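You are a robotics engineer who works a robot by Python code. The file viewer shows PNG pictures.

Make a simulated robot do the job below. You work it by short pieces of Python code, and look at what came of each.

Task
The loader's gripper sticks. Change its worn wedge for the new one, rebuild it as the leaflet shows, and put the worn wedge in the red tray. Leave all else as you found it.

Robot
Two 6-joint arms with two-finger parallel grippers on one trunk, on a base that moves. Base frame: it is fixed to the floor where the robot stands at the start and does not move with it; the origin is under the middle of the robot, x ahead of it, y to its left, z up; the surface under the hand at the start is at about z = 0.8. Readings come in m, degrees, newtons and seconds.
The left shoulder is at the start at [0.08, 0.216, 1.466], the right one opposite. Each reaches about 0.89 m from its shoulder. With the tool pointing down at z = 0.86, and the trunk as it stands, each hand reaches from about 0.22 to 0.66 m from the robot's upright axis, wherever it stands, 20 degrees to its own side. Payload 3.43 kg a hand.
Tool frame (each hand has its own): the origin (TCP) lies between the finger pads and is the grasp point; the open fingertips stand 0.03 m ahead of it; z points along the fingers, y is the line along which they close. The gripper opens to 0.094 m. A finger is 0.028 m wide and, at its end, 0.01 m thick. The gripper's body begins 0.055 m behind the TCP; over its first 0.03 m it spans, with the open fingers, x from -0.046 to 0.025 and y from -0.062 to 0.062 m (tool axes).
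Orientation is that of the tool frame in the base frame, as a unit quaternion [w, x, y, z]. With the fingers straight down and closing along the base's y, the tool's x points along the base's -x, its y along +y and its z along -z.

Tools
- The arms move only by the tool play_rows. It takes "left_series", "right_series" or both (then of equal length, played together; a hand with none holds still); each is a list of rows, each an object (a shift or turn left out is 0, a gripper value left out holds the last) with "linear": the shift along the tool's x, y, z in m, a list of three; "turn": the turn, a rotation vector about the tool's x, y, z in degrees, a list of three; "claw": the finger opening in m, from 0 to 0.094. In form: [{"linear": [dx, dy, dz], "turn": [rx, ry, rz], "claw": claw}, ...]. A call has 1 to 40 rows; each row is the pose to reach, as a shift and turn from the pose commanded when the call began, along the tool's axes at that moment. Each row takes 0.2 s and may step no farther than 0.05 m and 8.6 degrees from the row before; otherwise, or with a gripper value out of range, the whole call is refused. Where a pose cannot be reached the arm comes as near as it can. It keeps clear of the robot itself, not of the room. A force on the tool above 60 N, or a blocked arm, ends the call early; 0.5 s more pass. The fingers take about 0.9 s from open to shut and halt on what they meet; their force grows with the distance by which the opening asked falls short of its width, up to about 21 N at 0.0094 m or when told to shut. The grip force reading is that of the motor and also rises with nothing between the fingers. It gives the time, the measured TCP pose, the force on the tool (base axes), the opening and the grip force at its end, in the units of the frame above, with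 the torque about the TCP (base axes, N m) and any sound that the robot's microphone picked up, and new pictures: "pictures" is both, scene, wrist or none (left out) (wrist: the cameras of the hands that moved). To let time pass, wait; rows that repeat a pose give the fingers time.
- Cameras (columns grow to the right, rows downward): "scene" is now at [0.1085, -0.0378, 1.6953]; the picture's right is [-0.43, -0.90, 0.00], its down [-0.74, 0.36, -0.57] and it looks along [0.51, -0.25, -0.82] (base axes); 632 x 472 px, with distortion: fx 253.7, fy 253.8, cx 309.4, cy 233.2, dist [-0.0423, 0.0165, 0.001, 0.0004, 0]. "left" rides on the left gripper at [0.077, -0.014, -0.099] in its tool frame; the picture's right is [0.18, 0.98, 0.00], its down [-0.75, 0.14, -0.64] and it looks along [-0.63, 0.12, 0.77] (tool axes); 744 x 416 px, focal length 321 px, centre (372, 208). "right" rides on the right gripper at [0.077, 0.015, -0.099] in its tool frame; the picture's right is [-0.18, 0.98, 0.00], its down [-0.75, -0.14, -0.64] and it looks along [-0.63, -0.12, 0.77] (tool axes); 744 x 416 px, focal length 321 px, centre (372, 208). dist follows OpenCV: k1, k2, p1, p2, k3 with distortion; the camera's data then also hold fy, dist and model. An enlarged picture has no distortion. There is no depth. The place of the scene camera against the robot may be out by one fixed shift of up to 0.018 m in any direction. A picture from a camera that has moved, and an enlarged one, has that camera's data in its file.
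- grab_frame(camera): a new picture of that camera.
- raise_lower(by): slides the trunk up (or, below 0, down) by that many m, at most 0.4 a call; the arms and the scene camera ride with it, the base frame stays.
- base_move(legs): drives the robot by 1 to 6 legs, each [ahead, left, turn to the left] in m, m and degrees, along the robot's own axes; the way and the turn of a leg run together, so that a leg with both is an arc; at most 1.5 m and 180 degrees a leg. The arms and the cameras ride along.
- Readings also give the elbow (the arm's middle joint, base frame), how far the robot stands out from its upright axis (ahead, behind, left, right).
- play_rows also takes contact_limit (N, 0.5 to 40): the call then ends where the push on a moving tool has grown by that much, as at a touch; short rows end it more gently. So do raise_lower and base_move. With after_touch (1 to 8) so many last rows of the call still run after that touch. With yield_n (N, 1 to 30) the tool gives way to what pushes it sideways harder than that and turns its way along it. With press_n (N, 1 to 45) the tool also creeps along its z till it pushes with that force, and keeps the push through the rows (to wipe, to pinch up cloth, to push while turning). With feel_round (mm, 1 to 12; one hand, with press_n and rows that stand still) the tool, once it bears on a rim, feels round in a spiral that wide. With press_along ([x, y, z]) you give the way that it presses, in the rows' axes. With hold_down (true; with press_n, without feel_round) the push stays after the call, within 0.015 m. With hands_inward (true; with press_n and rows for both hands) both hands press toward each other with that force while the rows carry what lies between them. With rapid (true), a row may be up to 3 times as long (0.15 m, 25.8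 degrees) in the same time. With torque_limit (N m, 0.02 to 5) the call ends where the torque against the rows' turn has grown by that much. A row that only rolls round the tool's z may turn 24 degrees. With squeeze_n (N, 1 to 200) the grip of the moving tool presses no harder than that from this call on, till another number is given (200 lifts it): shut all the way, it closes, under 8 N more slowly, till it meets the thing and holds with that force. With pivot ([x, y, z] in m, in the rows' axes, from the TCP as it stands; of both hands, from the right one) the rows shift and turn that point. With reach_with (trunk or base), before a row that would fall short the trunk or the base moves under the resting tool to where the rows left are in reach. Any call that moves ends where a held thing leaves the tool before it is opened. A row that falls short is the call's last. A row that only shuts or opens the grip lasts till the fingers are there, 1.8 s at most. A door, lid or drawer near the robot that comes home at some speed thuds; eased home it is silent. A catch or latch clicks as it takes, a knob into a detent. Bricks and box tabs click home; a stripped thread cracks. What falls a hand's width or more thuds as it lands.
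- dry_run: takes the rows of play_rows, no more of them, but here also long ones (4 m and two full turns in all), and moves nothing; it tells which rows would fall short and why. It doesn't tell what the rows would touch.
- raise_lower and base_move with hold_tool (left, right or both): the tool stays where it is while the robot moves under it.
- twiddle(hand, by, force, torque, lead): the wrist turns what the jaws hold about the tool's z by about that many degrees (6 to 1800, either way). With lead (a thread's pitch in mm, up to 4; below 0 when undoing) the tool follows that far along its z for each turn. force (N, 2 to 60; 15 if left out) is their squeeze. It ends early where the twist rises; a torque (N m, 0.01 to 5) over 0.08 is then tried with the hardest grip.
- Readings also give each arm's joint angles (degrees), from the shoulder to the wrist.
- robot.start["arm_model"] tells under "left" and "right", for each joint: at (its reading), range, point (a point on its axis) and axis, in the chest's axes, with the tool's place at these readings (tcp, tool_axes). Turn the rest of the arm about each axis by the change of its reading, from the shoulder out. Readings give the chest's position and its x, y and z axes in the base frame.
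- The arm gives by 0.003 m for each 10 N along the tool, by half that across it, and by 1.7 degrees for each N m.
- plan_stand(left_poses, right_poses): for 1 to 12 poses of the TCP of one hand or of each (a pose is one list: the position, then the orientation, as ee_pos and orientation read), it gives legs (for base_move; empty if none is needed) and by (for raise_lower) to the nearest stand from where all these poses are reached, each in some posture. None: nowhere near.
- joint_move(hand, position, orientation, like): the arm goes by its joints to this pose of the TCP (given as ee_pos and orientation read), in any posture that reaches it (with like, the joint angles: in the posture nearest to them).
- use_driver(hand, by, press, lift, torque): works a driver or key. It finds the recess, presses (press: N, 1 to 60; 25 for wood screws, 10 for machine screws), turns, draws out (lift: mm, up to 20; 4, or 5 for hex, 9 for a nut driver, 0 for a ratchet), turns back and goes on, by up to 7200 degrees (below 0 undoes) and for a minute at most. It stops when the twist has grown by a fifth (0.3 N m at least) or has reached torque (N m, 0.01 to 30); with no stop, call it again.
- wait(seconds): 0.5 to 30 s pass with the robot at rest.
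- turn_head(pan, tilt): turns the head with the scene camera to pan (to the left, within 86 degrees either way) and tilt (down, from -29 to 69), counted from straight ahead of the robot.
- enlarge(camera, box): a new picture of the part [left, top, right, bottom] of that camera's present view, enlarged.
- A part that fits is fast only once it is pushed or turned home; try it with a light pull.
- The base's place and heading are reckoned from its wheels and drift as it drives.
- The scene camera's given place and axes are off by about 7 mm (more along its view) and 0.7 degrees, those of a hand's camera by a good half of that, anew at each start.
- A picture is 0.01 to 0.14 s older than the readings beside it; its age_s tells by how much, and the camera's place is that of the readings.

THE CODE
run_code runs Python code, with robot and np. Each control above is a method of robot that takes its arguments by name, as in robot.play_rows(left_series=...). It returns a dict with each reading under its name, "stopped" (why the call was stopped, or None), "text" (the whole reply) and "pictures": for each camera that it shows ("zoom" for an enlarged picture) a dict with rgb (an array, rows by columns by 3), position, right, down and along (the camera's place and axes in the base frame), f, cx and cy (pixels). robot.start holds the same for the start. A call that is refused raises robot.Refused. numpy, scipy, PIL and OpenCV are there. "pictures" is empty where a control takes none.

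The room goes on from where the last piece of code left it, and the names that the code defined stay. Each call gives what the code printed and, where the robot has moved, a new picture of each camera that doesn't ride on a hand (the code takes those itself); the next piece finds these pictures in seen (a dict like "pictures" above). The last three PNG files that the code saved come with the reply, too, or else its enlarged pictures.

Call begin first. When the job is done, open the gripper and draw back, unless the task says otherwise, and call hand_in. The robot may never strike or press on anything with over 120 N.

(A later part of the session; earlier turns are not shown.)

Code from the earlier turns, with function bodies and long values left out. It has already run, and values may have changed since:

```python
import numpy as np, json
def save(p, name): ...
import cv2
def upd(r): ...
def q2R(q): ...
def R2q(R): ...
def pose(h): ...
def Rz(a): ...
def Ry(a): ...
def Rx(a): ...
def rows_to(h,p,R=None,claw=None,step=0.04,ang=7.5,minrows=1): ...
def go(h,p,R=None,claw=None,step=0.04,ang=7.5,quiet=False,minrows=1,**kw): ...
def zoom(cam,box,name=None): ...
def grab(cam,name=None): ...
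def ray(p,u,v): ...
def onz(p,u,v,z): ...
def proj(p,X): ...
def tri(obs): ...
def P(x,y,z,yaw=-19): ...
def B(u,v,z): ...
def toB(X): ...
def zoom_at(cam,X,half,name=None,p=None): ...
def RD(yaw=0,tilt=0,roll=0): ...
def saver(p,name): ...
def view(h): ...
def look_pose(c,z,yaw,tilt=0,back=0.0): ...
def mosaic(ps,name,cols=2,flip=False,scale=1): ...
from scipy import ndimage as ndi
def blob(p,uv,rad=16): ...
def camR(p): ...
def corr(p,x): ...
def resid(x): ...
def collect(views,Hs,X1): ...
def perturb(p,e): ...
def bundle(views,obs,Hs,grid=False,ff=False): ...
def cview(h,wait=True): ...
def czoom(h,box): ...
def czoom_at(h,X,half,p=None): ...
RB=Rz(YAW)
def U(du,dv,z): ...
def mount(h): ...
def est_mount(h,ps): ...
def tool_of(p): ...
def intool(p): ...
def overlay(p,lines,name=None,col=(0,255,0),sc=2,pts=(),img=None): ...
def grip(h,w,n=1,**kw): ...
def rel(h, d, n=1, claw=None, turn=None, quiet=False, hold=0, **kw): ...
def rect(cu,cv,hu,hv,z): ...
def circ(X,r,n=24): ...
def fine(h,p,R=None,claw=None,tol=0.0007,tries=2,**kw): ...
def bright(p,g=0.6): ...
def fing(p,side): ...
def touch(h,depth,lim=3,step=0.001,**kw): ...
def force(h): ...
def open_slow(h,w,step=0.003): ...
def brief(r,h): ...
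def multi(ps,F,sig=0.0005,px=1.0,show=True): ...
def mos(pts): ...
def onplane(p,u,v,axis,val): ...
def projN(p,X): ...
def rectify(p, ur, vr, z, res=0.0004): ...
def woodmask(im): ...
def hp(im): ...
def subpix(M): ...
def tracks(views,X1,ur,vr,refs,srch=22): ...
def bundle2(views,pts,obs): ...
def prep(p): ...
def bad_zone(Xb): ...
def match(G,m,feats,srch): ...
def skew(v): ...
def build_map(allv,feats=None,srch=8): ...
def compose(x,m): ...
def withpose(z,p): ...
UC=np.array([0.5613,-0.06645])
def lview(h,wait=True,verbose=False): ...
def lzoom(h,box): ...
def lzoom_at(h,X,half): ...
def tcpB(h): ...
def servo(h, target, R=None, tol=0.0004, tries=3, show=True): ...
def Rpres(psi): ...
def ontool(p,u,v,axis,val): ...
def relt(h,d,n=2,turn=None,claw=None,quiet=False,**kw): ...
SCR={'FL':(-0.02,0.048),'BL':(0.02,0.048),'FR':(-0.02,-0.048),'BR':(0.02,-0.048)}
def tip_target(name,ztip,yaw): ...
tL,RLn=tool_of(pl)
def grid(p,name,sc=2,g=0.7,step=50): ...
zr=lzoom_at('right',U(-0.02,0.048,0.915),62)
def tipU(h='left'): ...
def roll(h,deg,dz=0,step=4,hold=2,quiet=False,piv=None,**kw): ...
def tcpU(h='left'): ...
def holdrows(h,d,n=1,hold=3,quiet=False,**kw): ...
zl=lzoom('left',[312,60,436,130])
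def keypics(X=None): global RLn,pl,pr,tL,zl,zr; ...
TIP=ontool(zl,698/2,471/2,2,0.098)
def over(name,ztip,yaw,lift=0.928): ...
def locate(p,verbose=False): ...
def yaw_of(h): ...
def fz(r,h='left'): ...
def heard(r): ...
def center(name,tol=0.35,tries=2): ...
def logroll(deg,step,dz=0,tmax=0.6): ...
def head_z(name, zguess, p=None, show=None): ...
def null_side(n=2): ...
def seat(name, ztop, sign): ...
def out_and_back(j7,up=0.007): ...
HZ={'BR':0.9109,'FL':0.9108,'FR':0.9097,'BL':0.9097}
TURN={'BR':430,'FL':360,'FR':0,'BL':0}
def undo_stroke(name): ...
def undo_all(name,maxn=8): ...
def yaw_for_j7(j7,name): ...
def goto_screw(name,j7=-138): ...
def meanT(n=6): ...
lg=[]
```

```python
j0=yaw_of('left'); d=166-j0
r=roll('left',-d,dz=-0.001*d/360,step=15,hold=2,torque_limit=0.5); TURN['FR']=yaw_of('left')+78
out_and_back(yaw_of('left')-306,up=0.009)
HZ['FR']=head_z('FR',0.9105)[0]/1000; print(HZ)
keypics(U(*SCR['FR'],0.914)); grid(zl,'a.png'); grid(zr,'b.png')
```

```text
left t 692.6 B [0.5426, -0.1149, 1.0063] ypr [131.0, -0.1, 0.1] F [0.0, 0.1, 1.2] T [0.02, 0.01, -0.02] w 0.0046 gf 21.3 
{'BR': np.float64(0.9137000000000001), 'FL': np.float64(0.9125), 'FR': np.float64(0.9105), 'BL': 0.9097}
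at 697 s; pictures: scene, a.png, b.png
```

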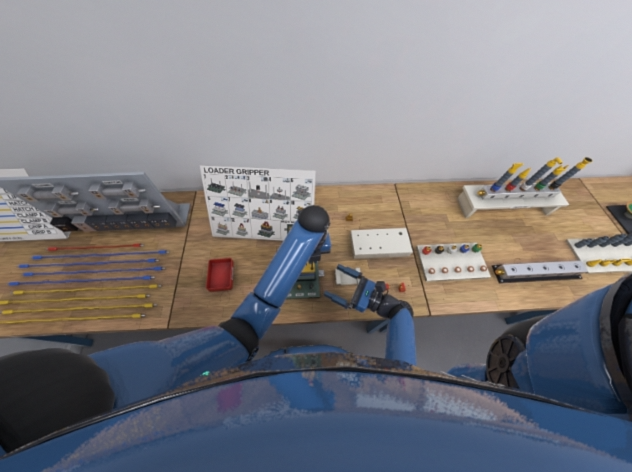

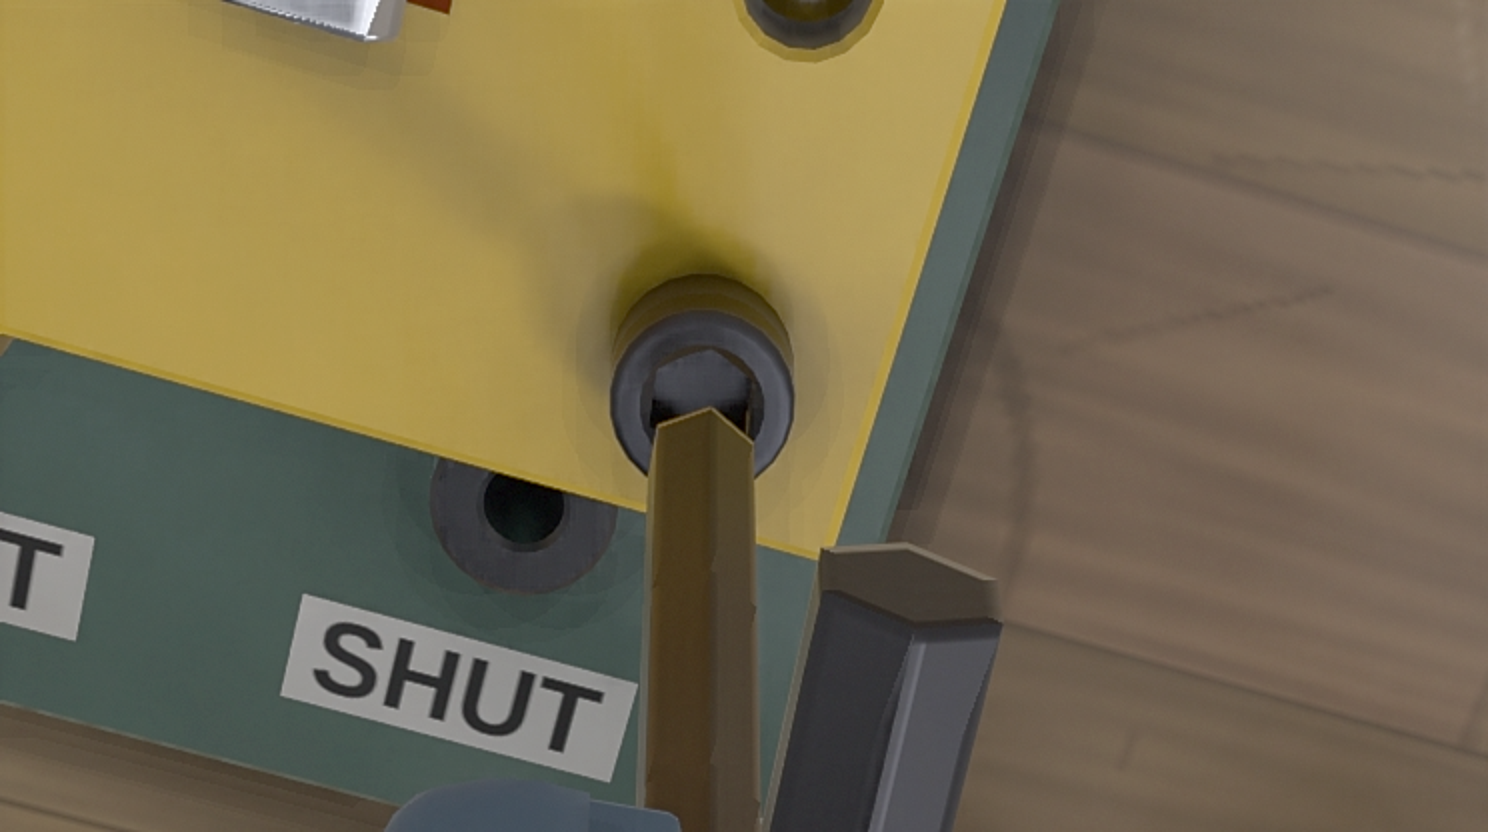

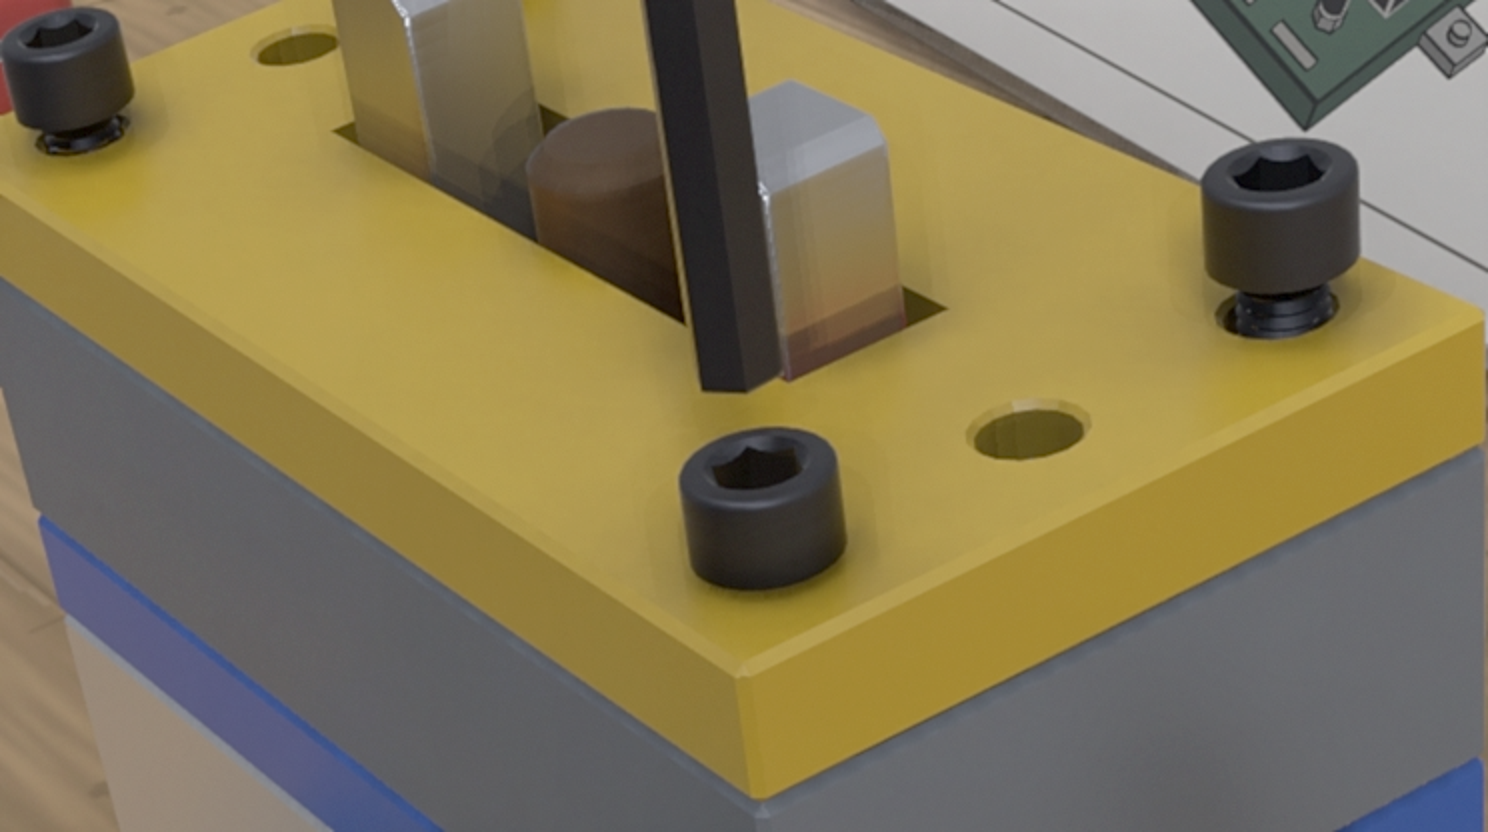

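```python
X,res=tri([(zl,699/2,459/2),(zr,741/2,376/2)]); print(RLn.T@(X-tL),res)
TIP=ontool(zl,699/2,459/2,2,0.098); print(TIP)
def seat(name,ztop,sign):
    offs=[(0,0),(0,0),(0,-0.5),(0.5,0),(-0.5,0),(0,0.5)]
    for att,of in enumerate(offs):
        for k in range(3):
            e=np.array(SCR[name])*1000+of-tipU()[:2]
            if np.abs(e).max()<0.35: break
            rel('left',[e[0]/1000*0.7,e[1]/1000*0.7,0],n=1,hold=1,quiet=True)
        d=tipU()[2]/1000-ztop
        touch('left',d+0.0035,2.5,step=0.0005,quiet=True); rocks=0
        for k in range(16):
            r=holdrows('left',[0,0,0],hold=2,quiet=True); tp=tipU(); z=tp[2]/1000
            if z<ztop-0.0016: break
            if fz(r)[2]<2.0: r=holdrows('left',[0,0,0.0008],hold=2,quiet=True); z=tipU()[2]/1000
            if z<ztop-0.0016: break
            if fz(r)[2]>=1.5: roll('left',sign*7,step=7,hold=1,quiet=True); rocks+=1
            if rocks>=10 or (rocks>=3 and z>ztop-0.0003): break
        if z<ztop-0.0016: break
        print('(rim at',tp,')',end=' ')
        holdrows('left',[0,0,-0.004],hold=1,quiet=True); roll('left',-sign*7*rocks,step=20,hold=1,quiet=True)
    else:
        print('not seated'); return False
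    r=holdrows('left',[0,0,0],hold=2,quiet=True)
    if fz(r)[2]<0.8: holdrows('left',[0,0,0.0005],hold=1,quiet=True)
    null_side()
    print(' seated depth',round((ztop-z)*1000,1),'rocks',rocks,'j7',yaw_of('left'),'at',tipU()[:2],end=' | ')
    return True
def undo_all(name,maxn=8):
    for k in range(maxn):
        z0=HZ[name]
        if not undo_stroke(name): return False
        if HZ[name]-z0<0.0003 and HZ[name]>0.9133: print('stopped rising'); return True
ok=undo_all('FR',7)
if ok:
    goto_screw('FL'); ok=undo_all('FL',4)
keypics(U(*SCR['FL'],0.914)); mosaic([zr,zl],'a.png')
```

```text
[0.00014843 0.00042732 0.09876939] [0. 0.]
[0.00042112 0.00035889 0.098     ]
 seated depth 1.7 rocks 0 j7 -139.7 at [-20.1 -47.6] | turned 305 F [ 0.2 -0.   1.1]  [] | head (np.float64(911.3), np.float64(-0.3), np.float64(0.81)) total 541
 seated depth 3.0 rocks 0 j7 -140.0 at [-19.7 -47.7] | turned 306 F [-0.6  0.1  0.7]  [] | head (np.float64(911.9), np.float64(-0.3), np.float64(0.82)) total 839
 seated depth 2.5 rocks 1 j7 -133.2 at [-19.6 -47.8] | turned 300 F [1.4 0.2 1.1]  [] | head (np.float64(912.8), np.float64(-0.3), np.float64(0.83)) total 1131
(rim at [-20.8 -48.2 913.6] ) (rim at [-19.8 -47.8 912.6] ) (rim at [-19.4 -48.6 912.6] )  seated depth 2.8 rocks 0 j7 -140.1 at [-19.2 -47.7] | turned 306 F [-0.2 -0.   0.9]  [] | head (np.float64(913.8), np.float64(-0.6), np.float64(0.82)) total 1429
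 seated depth 3.0 rocks 0 j7 -139.4 at [-20.2 -48. ] | turned 305 F [ 0.2 -0.1 -0.4]  [] | head (np.float64(913.5), np.float64(-0.6), np.float64(0.82)) total 1726
stopped rising
left servo at [ 0.5402 -0.0182  1.0136] err mm [ 0.33  0.34 -0.09] turn [0. 0. 0.] k 2 n 32
(rim at [-19.7  48.2 912.3] )  seated depth 1.8 rocks 3 j7 -116.6 at [-19.8  48.1] | turned 283 F [0.4 0.1 1.2]  [] | head (np.float64(913.4), np.float64(-0.6), np.float64(0.79)) total 1227
 seated depth 2.6 rocks 0 j7 -139.4 at [-20.  48.] | turned 305 F [ 1.  -0.2  0.7]  [] | head (np.float64(913.8), np.float64(-0.0), np.float64(0.8)) total 1524
(rim at [-20.2  48.2 914.2] ) (rim at [-20.4  47.7 914.2] ) (rim at [-20.9  47.5 914.3] )  seated depth 2.9 rocks 0 j7 -140.0 at [-19.4  48. ] | turned 306 F [-0.  -0.1 -0.5]  [] | head (np.float64(913.8), np.float64(-0.0), np.float64(0.78)) total 1822
stopped rising
at 924 s; pictures: scene, a.png
```

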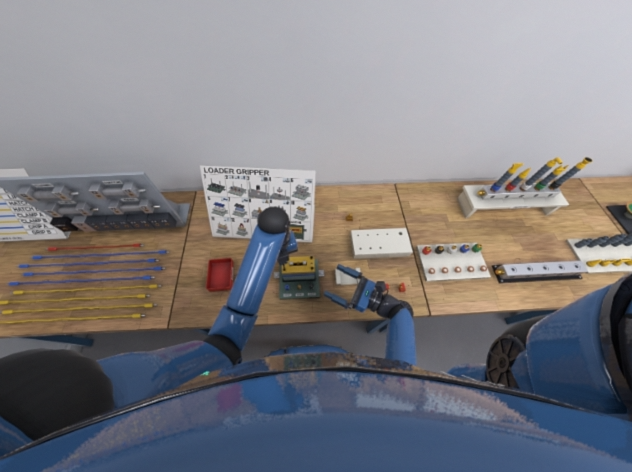

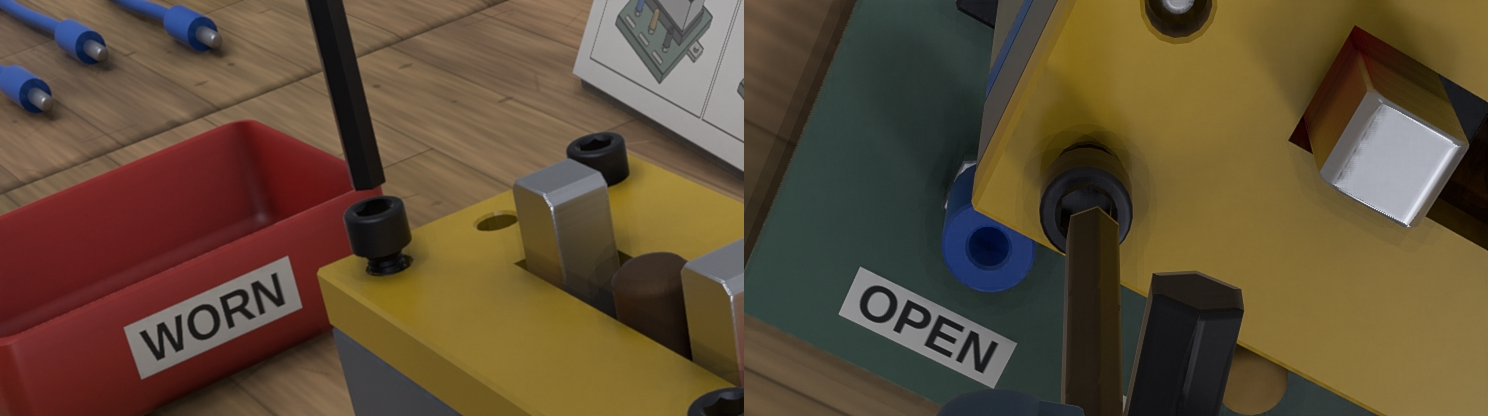

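```python
goto_screw('BL')
for k in range(6):
    if not undo_stroke('BL'): break
    HZ['BL']=min(0.9138,0.9097+TURN['BL']/360*0.001)
    if TURN['BL']>1650: break
keypics(U(0,0,0.91)); zr=lzoom_at('right',U(0,0,0.9),110); grid(zr,'a.png')
```

```text
left servo at [ 0.5808 -0.0184  1.0111] err mm [-0.35  0.22 -0.38] turn [0. 0. 0.] k 2 n 46
(rim at [ 20.6  47.7 909.6] ) (rim at [ 19.6  47.5 910.4] ) (rim at [ 20.1  47.5 909.5] ) (rim at [ 19.8  47.8 909.5] ) (rim at [ 20.   47.5 909.6] ) (rim at [ 19.7  48.  909.5] ) not seated
at 995 s; pictures: scene, a.png
```

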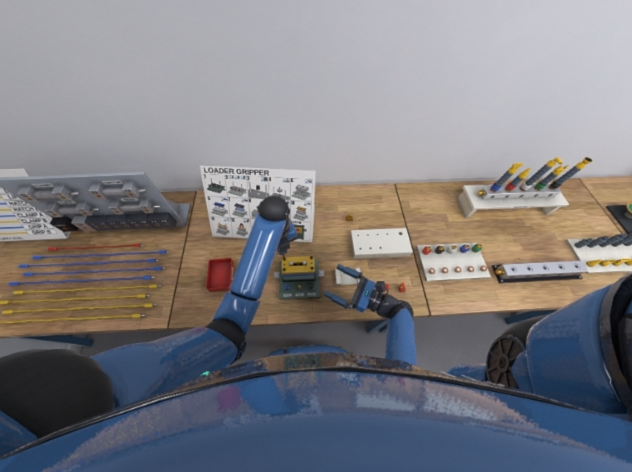

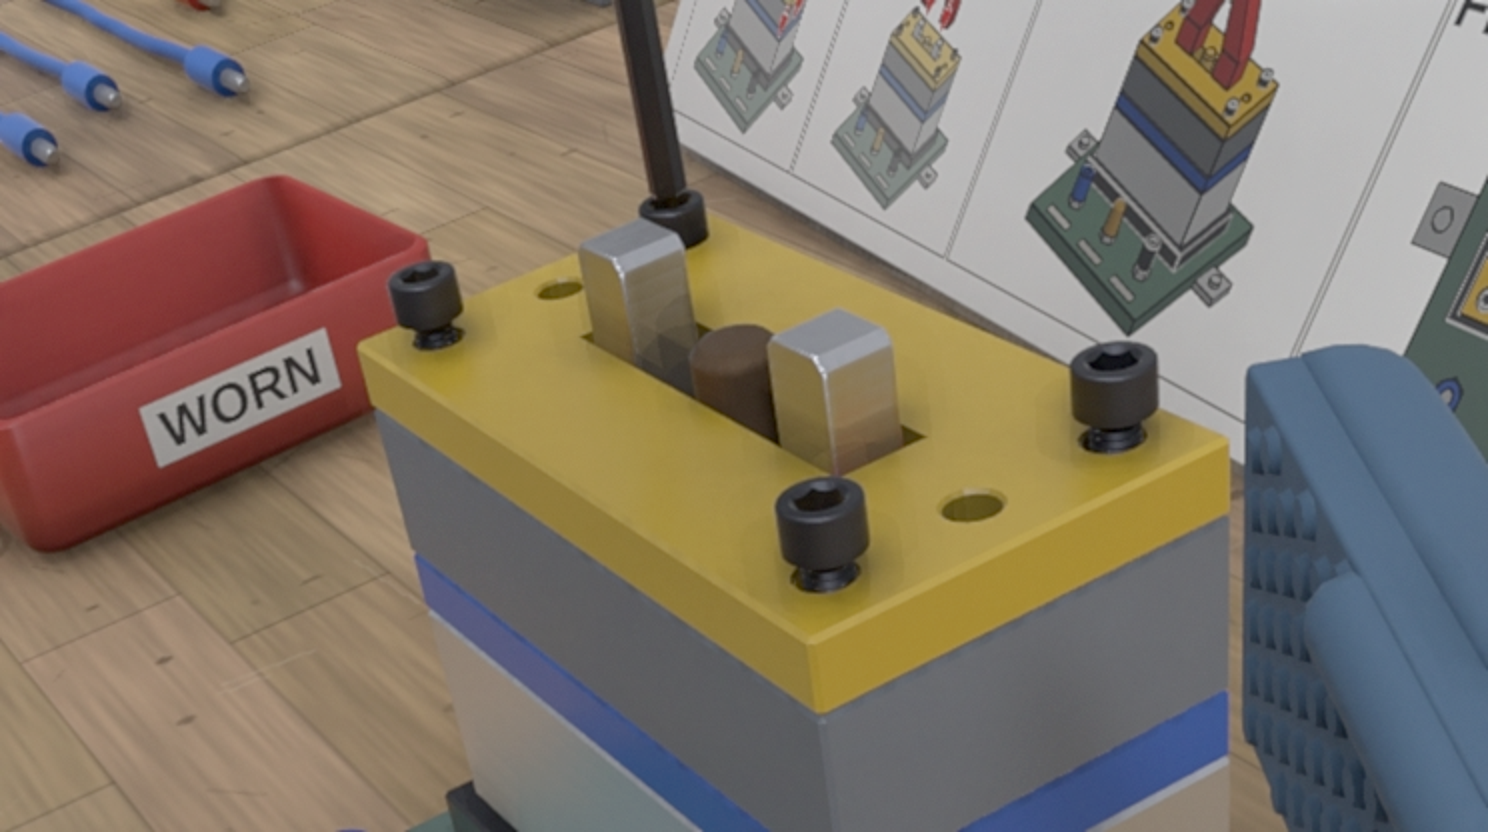

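```python
def seat(name,ztop,sign):
    offs=[(0,0),(0,0),(0,-0.5),(0.5,0),(-0.5,0),(0,0.5)]
    for att,of in enumerate(offs):
        for k in range(3):
            e=np.array(SCR[name])*1000+of-tipU()[:2]
            if np.abs(e).max()<0.35: break
            rel('left',[e[0]/1000*0.7,e[1]/1000*0.7,0],n=1,hold=1,quiet=True)
        d=tipU()[2]/1000-ztop
        touch('left',d+0.0035,2.5,step=0.0005,quiet=True); rocks=0
        for k in range(16):
            r=holdrows('left',[0,0,0],hold=2,quiet=True); tp=tipU(); z=tp[2]/1000
            if z<ztop-0.0016: break
            if fz(r)[2]<2.0: r=holdrows('left',[0,0,0.0008],hold=2,quiet=True); z=tipU()[2]/1000
            if z<ztop-0.0016: break
            if fz(r)[2]>=1.5: roll('left',sign*7,step=7,hold=1,quiet=True); rocks+=1
            if rocks>=10 or (rocks>=3 and z>ztop+0.0004): break
        if z<ztop-0.0016: break
        print('(rim at',tp,rocks,')',end=' ')
        holdrows('left',[0,0,-0.004],hold=1,quiet=True); roll('left',-sign*7*rocks,step=20,hold=1,quiet=True)
    else:
        print('not seated'); return False
    r=holdrows('left',[0,0,0],hold=2,quiet=True)
    if fz(r)[2]<0.8: holdrows('left',[0,0,0.0005],hold=1,quiet=True)
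    null_side()
    print(' seated depth',round((ztop-z)*1000,1),'rocks',rocks,'j7',yaw_of('left'),'at',tipU()[:2],end=' | ')
    return True
rel('left',[0,0,0.003],quiet=True)
for k in range(7):
    if not undo_stroke('BL'): break
    HZ['BL']=min(0.9138,0.9097+TURN['BL']/360*0.001)
    if TURN['BL']>1600: break
keypics(U(0,0,0.91)); zr=lzoom_at('right',U(0,0,0.9),110); grid(zr,'a.png'); save(zl,'b.png')
```

```text
seated depth 1.8 rocks 5 j7 -101.9 at [20.5 48. ] | turned 268 F [-0.5  0.3  1. ]  [] | head (np.float64(910.7), np.float64(-0.3), np.float64(0.55)) total 260
 seated depth 1.6 rocks 1 j7 -133.0 at [20.  48.3] | turned 299 F [-0.2  0.1  0.7]  [] | head (np.float64(911.4), np.float64(-0.6), np.float64(0.59)) total 551
(rim at [ 20.   46.6 912.1] 3 ) (rim at [ 19.6  48.4 912. ] 3 ) (rim at [ 20.5  48.2 911.1] 10 ) (rim at [ 21.   49.6 911.2] 10 ) (rim at [ 19.8  48.9 911.9] 3 ) (rim at [ 20.2  48.7 911.5] 10 ) not seated
at 1133 s; pictures: scene, a.png, b.png
```

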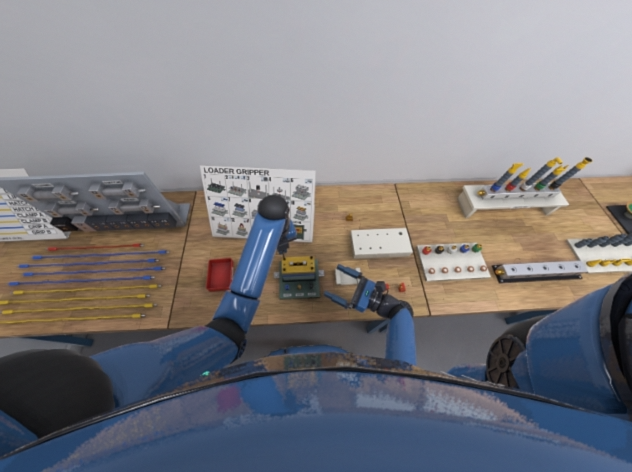

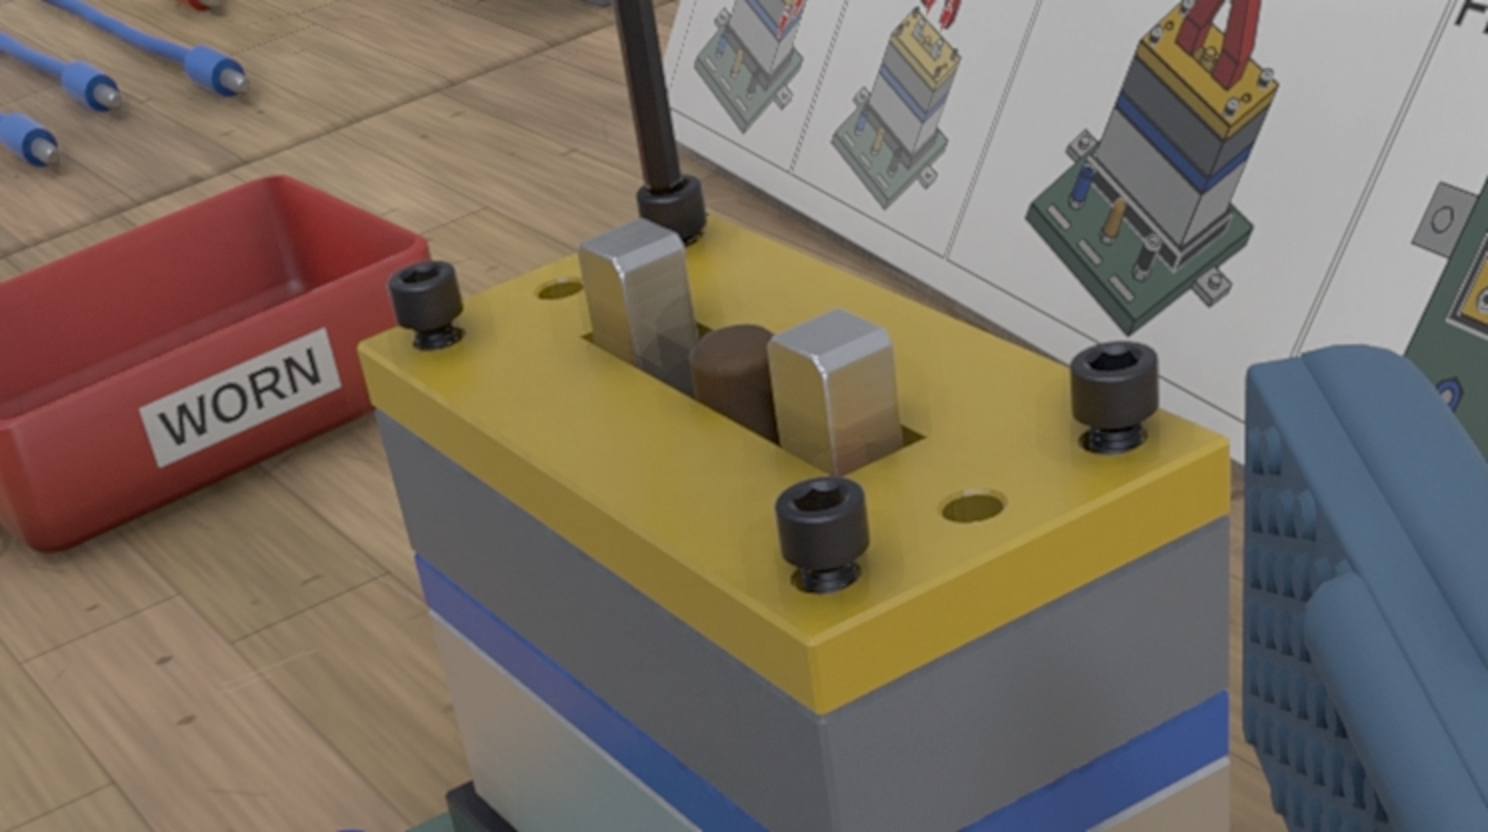

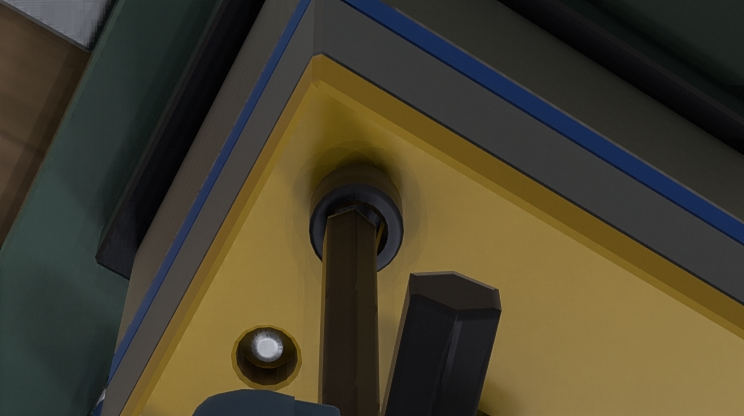

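```python
from scipy.optimize import minimize
def head_xy(h,name,ztop,dbg=None):
    p=lview(h,False); X0=U(*SCR[name],ztop); z=lzoom_at(h,X0,62)
    g=np.asarray(z['rgb']).astype('f4'); yel=(g[...,0]-g[...,2])/(g[...,0]+g[...,2]+10)
    lum=g[...,0]; t,R=tool_of(p)
    ref=np.median(lum[yel>0.45]) if (yel>0.45).sum()>500 else 150
    dark=np.clip((0.62*ref-lum)/(0.25*ref),-1,1); dark[(yel<0.15)&(lum<ref)]=1
    if h=='left':
        km=np.zeros(dark.shape,'uint8')
        pts=np.array([proj(z,t+R@(np.array([TIP[0]+0.0036*np.cos(a),TIP[1]+0.0036*np.sin(a),zz]))) for a in np.linspace(0,6.28,12) for zz in (TIP[2]+0.001,0.04)])
        cv2.fillConvexPoly(km,cv2.convexHull(pts.astype('int32')),1); dark[km>0]=0
    base=np.array([X for zz in (ztop-0.0004,ztop-0.006) for X in circ(U(*SCR[name],zz),0.005,32)])
    def sc(d):
        pts=projN(z,base+RB@np.array([d[0],d[1],0])/1000); m=np.zeros(dark.shape,'uint8')
        cv2.fillConvexPoly(m,cv2.convexHull(((pts-0.5)*16).astype('int32')),1,shift=4); return -(dark*m).sum()
    best=min(((sc((a,b)),a,b) for a in np.arange(-2,2.1,0.4) for b in np.arange(-2,2.1,0.4)))
    best=min(((sc((a,b)),a,b) for a in best[1]+np.arange(-.4,.41,0.1) for b in best[2]+np.arange(-.4,.41,0.1)))
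    c=np.array(SCR[name])*1000+best[1:]
    if dbg: overlay(z,[circ(U(c[0]/1000,c[1]/1000,zz),0.005) for zz in (ztop,ztop-0.006)],dbg,pts=[t+R@TIP])
    return c,(toB(t+R@TIP)-[*UC,0])*1000
rel('left',[0,0,0.002],quiet=True)
HZ['BL']=head_z('BL',0.9115)[0]/1000; print(HZ['BL'])
upd(robot.wait(seconds=0.5))
print(head_xy('left','BL',HZ['BL'],'a.png'))
```

```text
0.9121
(array([20.9, 48.3]), array([ 19.96062227,  49.04450466, 915.73672993]))
at 1134 s; pictures: scene, a.png
```

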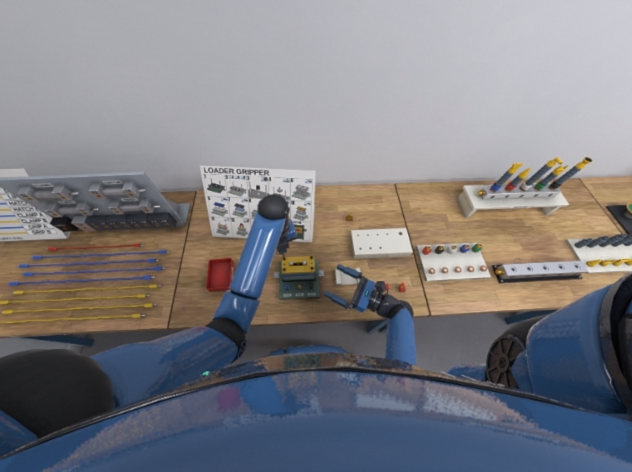

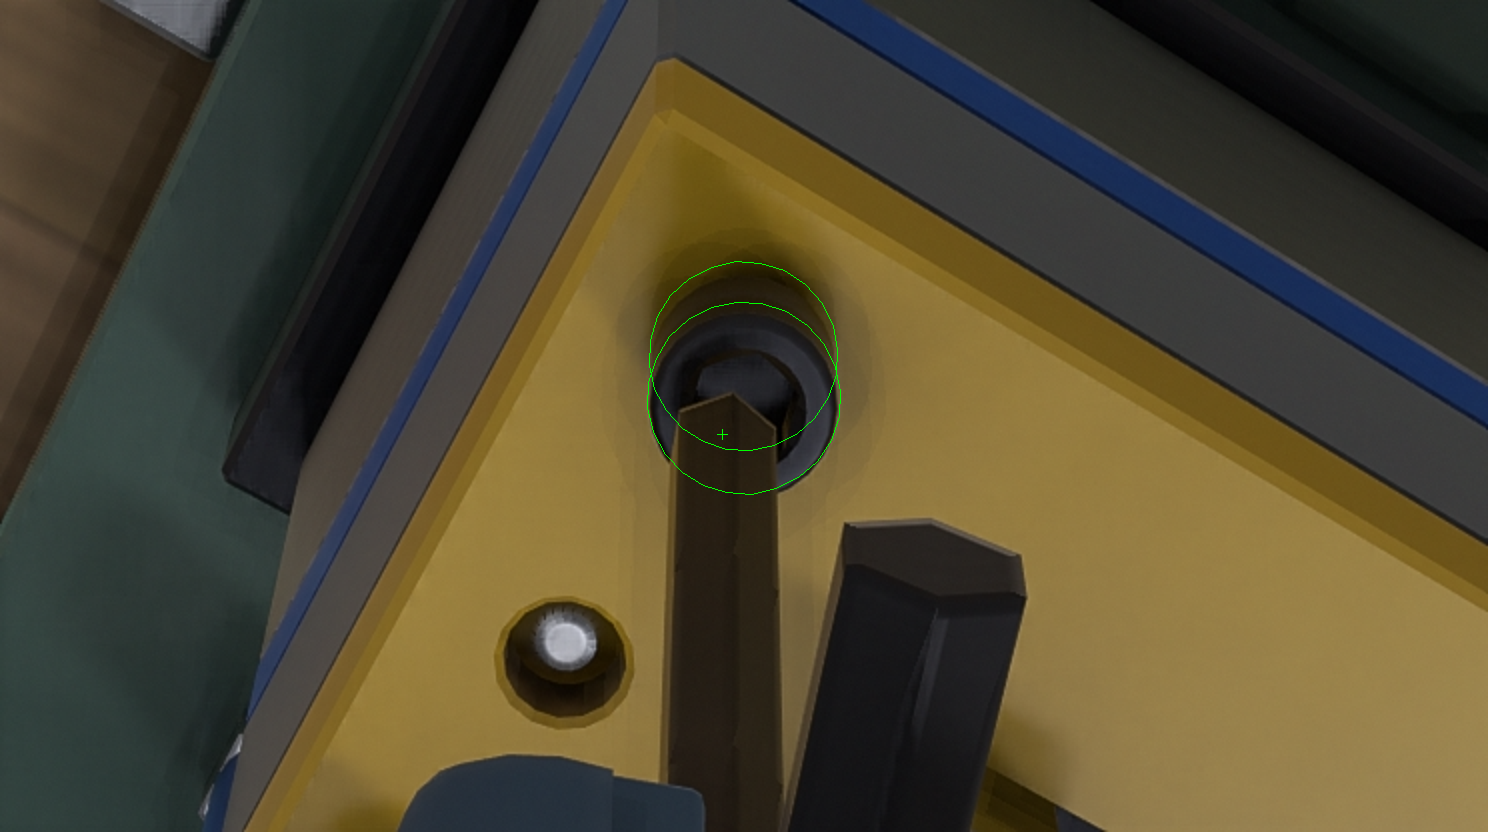

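```python
def edge_score(G,z,segs,n=12):
    gx,gy=G; tot=0
    for a,b in segs:
        P=projN(z,np.linspace(a,b,n))-0.5; d=P[-1]-P[0]; d/=np.linalg.norm(d)
        ex=np.stack([ndi.map_coordinates(gx[...,c],P[:,::-1].T,order=1) for c in range(3)]); ey=np.stack([ndi.map_coordinates(gy[...,c],P[:,::-1].T,order=1) for c in range(3)])
        tot+=np.minimum(np.linalg.norm(-d[1]*ex+d[0]*ey,axis=0),0.25).mean()
    return tot
def grads(z,s=0.8):
    g=np.log(np.asarray(z['rgb']).astype('f4')+15); g=cv2.GaussianBlur(g,(0,0),s)
    return cv2.Sobel(g,cv2.CV_32F,1,0,ksize=3)/8,cv2.Sobel(g,cv2.CV_32F,0,1,ksize=3)/8
def find_tip(z):
    q=intool(z); G=grads(z); rr=0.00285
    def sc(x,y):
        V=[np.array([x+rr*np.cos(a),y+rr*np.sin(a),0.098]) for a in np.radians([-60,0,60,120])]
        up=np.array([-x*0.1,-y*0.1,-0.009])
        return edge_score(G,q,[(V[0],V[1]),(V[1],V[2]),(V[0],V[0]+up),(V[2],V[2]+up)])
    b=max((sc(x,y),x,y) for x in TIP[0]+np.arange(-0.002,0.00201,0.0001) for y in 0.0004+np.arange(-0.0004,0.00041,0.0001))
    return np.array([b[1],b[2],0.098])
def head_xy(h,name,ztop,dbg=None,tip=True):
    global TIP
    p=lview(h,False); X0=U(*SCR[name],ztop); z=lzoom_at(h,X0,62); t,R=tool_of(p)
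    g=np.asarray(z['rgb']).astype('f4'); yel=(g[...,0]-g[...,2])/(g[...,0]+g[...,2]+10)
    dark=np.clip((0.16-yel)/0.08,-1,1)
    if h=='left':
        if tip: TIP=find_tip(z)
        km=np.zeros(dark.shape,'uint8')
        pts=np.array([proj(z,t+R@(np.array([TIP[0]+0.0033*np.cos(a),TIP[1]+0.0033*np.sin(a),zz]))) for a in np.linspace(0,6.28,12) for zz in (TIP[2]+0.0005,0.04)])
        cv2.fillConvexPoly(km,cv2.convexHull(pts.astype('int32')),1); dark[km>0]=0
    ang=np.linspace(0,2*np.pi,72,endpoint=False); cs=np.c_[np.cos(ang),np.sin(ang),0*ang]
    def sc(d):
        c=U(*SCR[name],ztop-0.0003)+RB@np.array([d[0],d[1],0])/1000; s=0
        for r_,w in ((0.0042,1),(0.0045,1),(0.00475,1),(0.00505,-1),(0.0053,-1),(0.0056,-1)):
            s+=w*ndi.map_coordinates(dark,(projN(z,c+cs*r_)-0.5)[:,::-1].T,order=1).sum()
        return -s
    best=min(((sc((a,b)),a,b) for a in np.arange(-2,2.1,0.4) for b in np.arange(-2,2.1,0.4)))
    best=min(((sc((a,b)),a,b) for a in best[1]+np.arange(-.4,.41,0.1) for b in best[2]+np.arange(-.4,.41,0.1)))
    c=np.array(SCR[name])*1000+best[1:]
    if dbg: overlay(z,[circ(U(c[0]/1000,c[1]/1000,ztop-0.0003),0.0049),[t+R@(TIP+0.00285*np.array([np.cos(a),np.sin(a),0])) for a in np.radians(np.arange(0,361,60))]],dbg)
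    return c,(toB(t+R@TIP)-[*UC,0])*1000
print(head_xy('left','BL',HZ['BL'],'a.png'),TIP)
```

```text
(array([20.3, 48.1]), array([ 19.25201631,  48.64742739, 915.72733631])) [-0.00037888  0.0005      0.098     ]
at 1134 s; pictures: a.png
```

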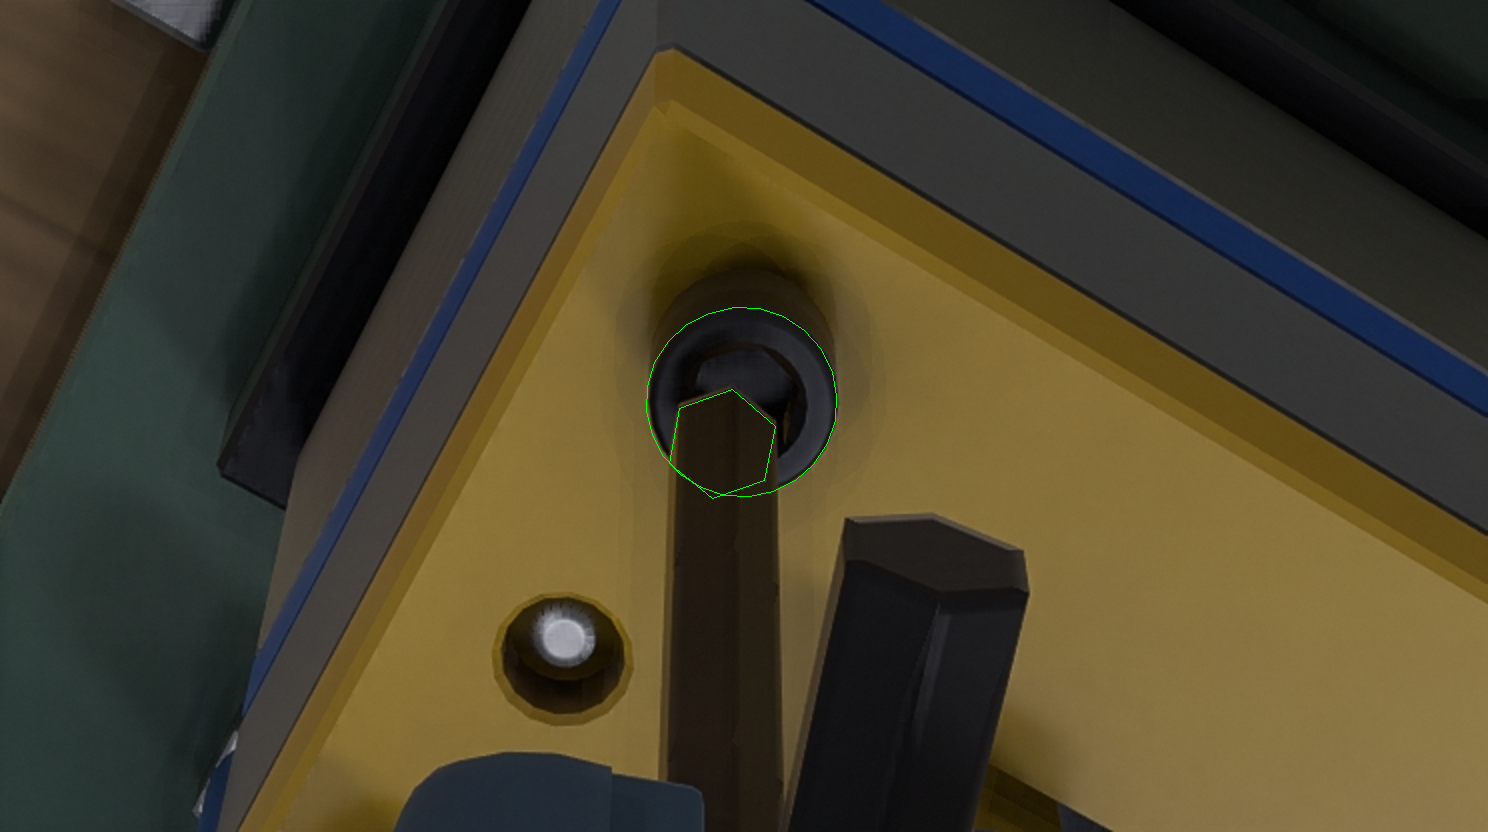

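```python
def seat(name,ztop,sign):
    total=0
    for att in range(8):
        # hover 1.5 mm over the head and centre by the picture
        for k in range(5):
            upd(robot.wait(seconds=0.5)); c,tp=head_xy('left',name,ztop)
            e=np.r_[c-tp[:2],ztop*1000+1.8-tp[2]]
            if np.abs(e[:2]).max()<0.3 and -1.5<e[2]<0.8: break
            rel('left',e/1000*[0.75,0.75,1],n=2,quiet=True)
        touch('left',tp[2]/1000-ztop+0.0035,2.5,step=0.0005,quiet=True); rocks=0
        for k in range(12):
            r=holdrows('left',[0,0,0],hold=2,quiet=True); tp=tipU(); z=tp[2]/1000
            if z<ztop-0.0016: break
            if fz(r)[2]<2.0: r=holdrows('left',[0,0,0.0008],hold=2,quiet=True); z=tipU()[2]/1000
            if z<ztop-0.0016: break
            if fz(r)[2]>=1.5:
                if rocks>=3: break
                roll('left',sign*6,step=7,hold=1,quiet=True); rocks+=1
        if z<ztop-0.0016: break
        print('(rim',np.round(tp[:2]-c,1),round(z*1000-ztop*1000,1),')',end=' ')
        holdrows('left',[0,0,-0.0045],hold=1,quiet=True); roll('left',sign*11,step=20,hold=1,quiet=True); total+=11+6*rocks
        if total>100: roll('left',-sign*120,step=20,hold=1,quiet=True); total-=120
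    else:
        print('not seated'); return False
    r=holdrows('left',[0,0,0],hold=2,quiet=True)
    if fz(r)[2]<0.8: holdrows('left',[0,0,0.0005],hold=1,quiet=True)
    null_side()
    print(' seated depth',round((ztop-z)*1000,1),'rocks',rocks,'j7',yaw_of('left'),'at',tipU()[:2],end=' | ')
    return True
print(undo_all('BL',5))
keypics(U(0,0,0.91)); zr=lzoom_at('right',U(0,0,0.9),110); grid(zr,'a.png')
```

```text
seated depth 1.8 rocks 0 j7 -139.8 at [20.5 48.3] | turned 306 F [-1.   0.2  0.7]  [] | head (np.float64(912.9), np.float64(-0.6), np.float64(0.75)) total 849
 seated depth 3.1 rocks 0 j7 -139.7 at [20.4 47.6] | turned 306 F [ 1.9 -0.1  1. ]  [] | head (np.float64(913.8), np.float64(-0.6), np.float64(0.86)) total 1147
 seated depth 3.3 rocks 0 j7 -139.9 at [20.3 48.4] | turned 306 F [-0.2  0.1 -0.1]  [] | head (np.float64(913.8), np.float64(-0.9), np.float64(0.87)) total 1445
stopped rising
True
at 1190 s; pictures: scene, a.png
```

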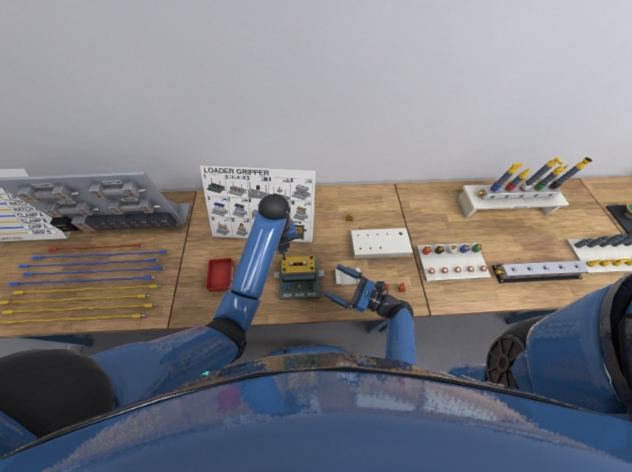

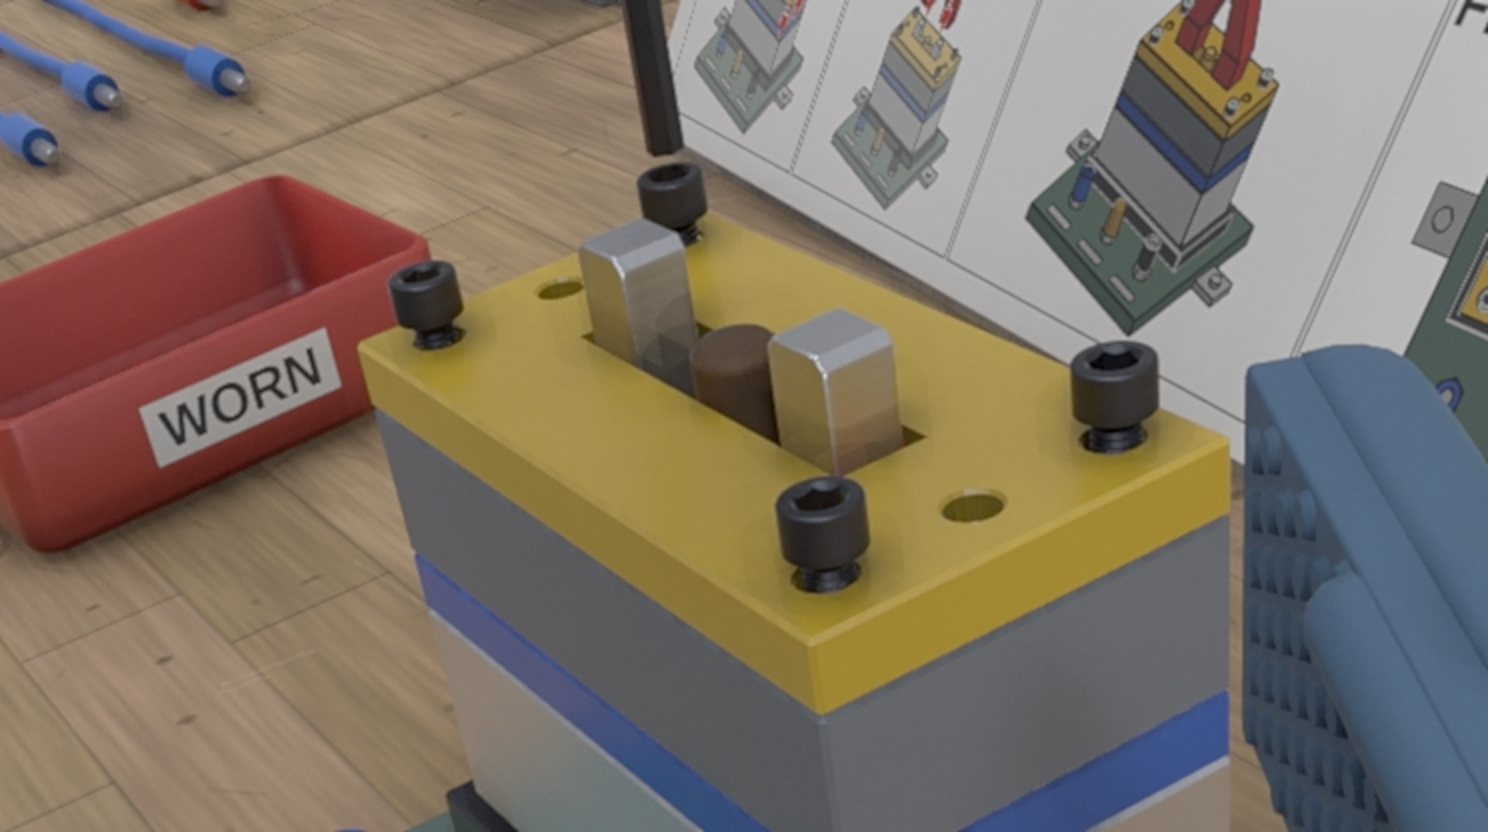

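```python
rel('left',[0,0,0.015],n=2,quiet=True)
roll('left',yaw_of('left')-(-40),step=20,hold=1)
go('left',B(0.56,0.15,1.02),RD(-65),step=0.03)
LOBS=(B(0.56,0.15,0.99),RD(-65,30))
go('left',*LOBS,step=0.03)
save(lview('left',True,True),'b.png')
rows=rows_to('right',B(0.47,-0.22,0.99),RD(-120),step=0.02,ang=5); print(robot.dry_run(right_series=rows)['text'])
r=go('right',B(0.47,-0.22,0.99),RD(-120),step=0.02,ang=5); print(r['right_joint angles'])
go('right',B(0.50,-0.2,0.99),RD(-15),claw=0.018,quiet=True)
go('right',U(*SCR['FR'],0.97),RD(90),quiet=True)
servo('right',toB(U(*SCR['FR'],0.955)),RD(90),tries=2)
print(head_xy('right','FR',0.9138,'a.png')[0])
```

```text
left t 1192.2 B [0.5815, -0.0198, 1.0307] ypr [-61.0, -0.0, 0.2] F [-0.6, -0.2, 0.3] T [0.05, -0.01, -0.03] w 0.0046 gf 21.0 
left t 1194.0 B [0.5596, 0.1509, 1.0216] ypr [-65.2, -0.0, 0.2] F [0.0, -0.1, 0.6] T [-0.01, 0.01, 0.01] w 0.0046 gf 21.0 
left t 1195.2 B [0.5609, 0.1517, 0.9883] ypr [-65.1, -30.3, -0.0] F [-0.6, -0.1, 0.0] T [0.02, 0.01, 0.03] w 0.0046 gf 20.8 
locate n 16 E [ 0.09  0.13 -0.62] sd [0.03 0.07 0.06] med 0.07
every row is in reach
right t 1199.8 B [0.4697, -0.2197, 0.9923] ypr [-119.9, -0.1, -0.1] F [0.7, 0.0, 0.0] T [-0.02, -0.02, -0.01] w 0.0903 gf 0.2 
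[-15.1, -10.2, 0.0, 116.7, 0.0, -106.7, 135.7]
right servo at [ 0.5413 -0.1151  0.9542] err mm [0.02 0.66 0.82] turn [-0.2   0.04 -0.01] k 2 n 34
[-19.6 -49. ]
at 1209 s; pictures: scene, b.png, a.png
```

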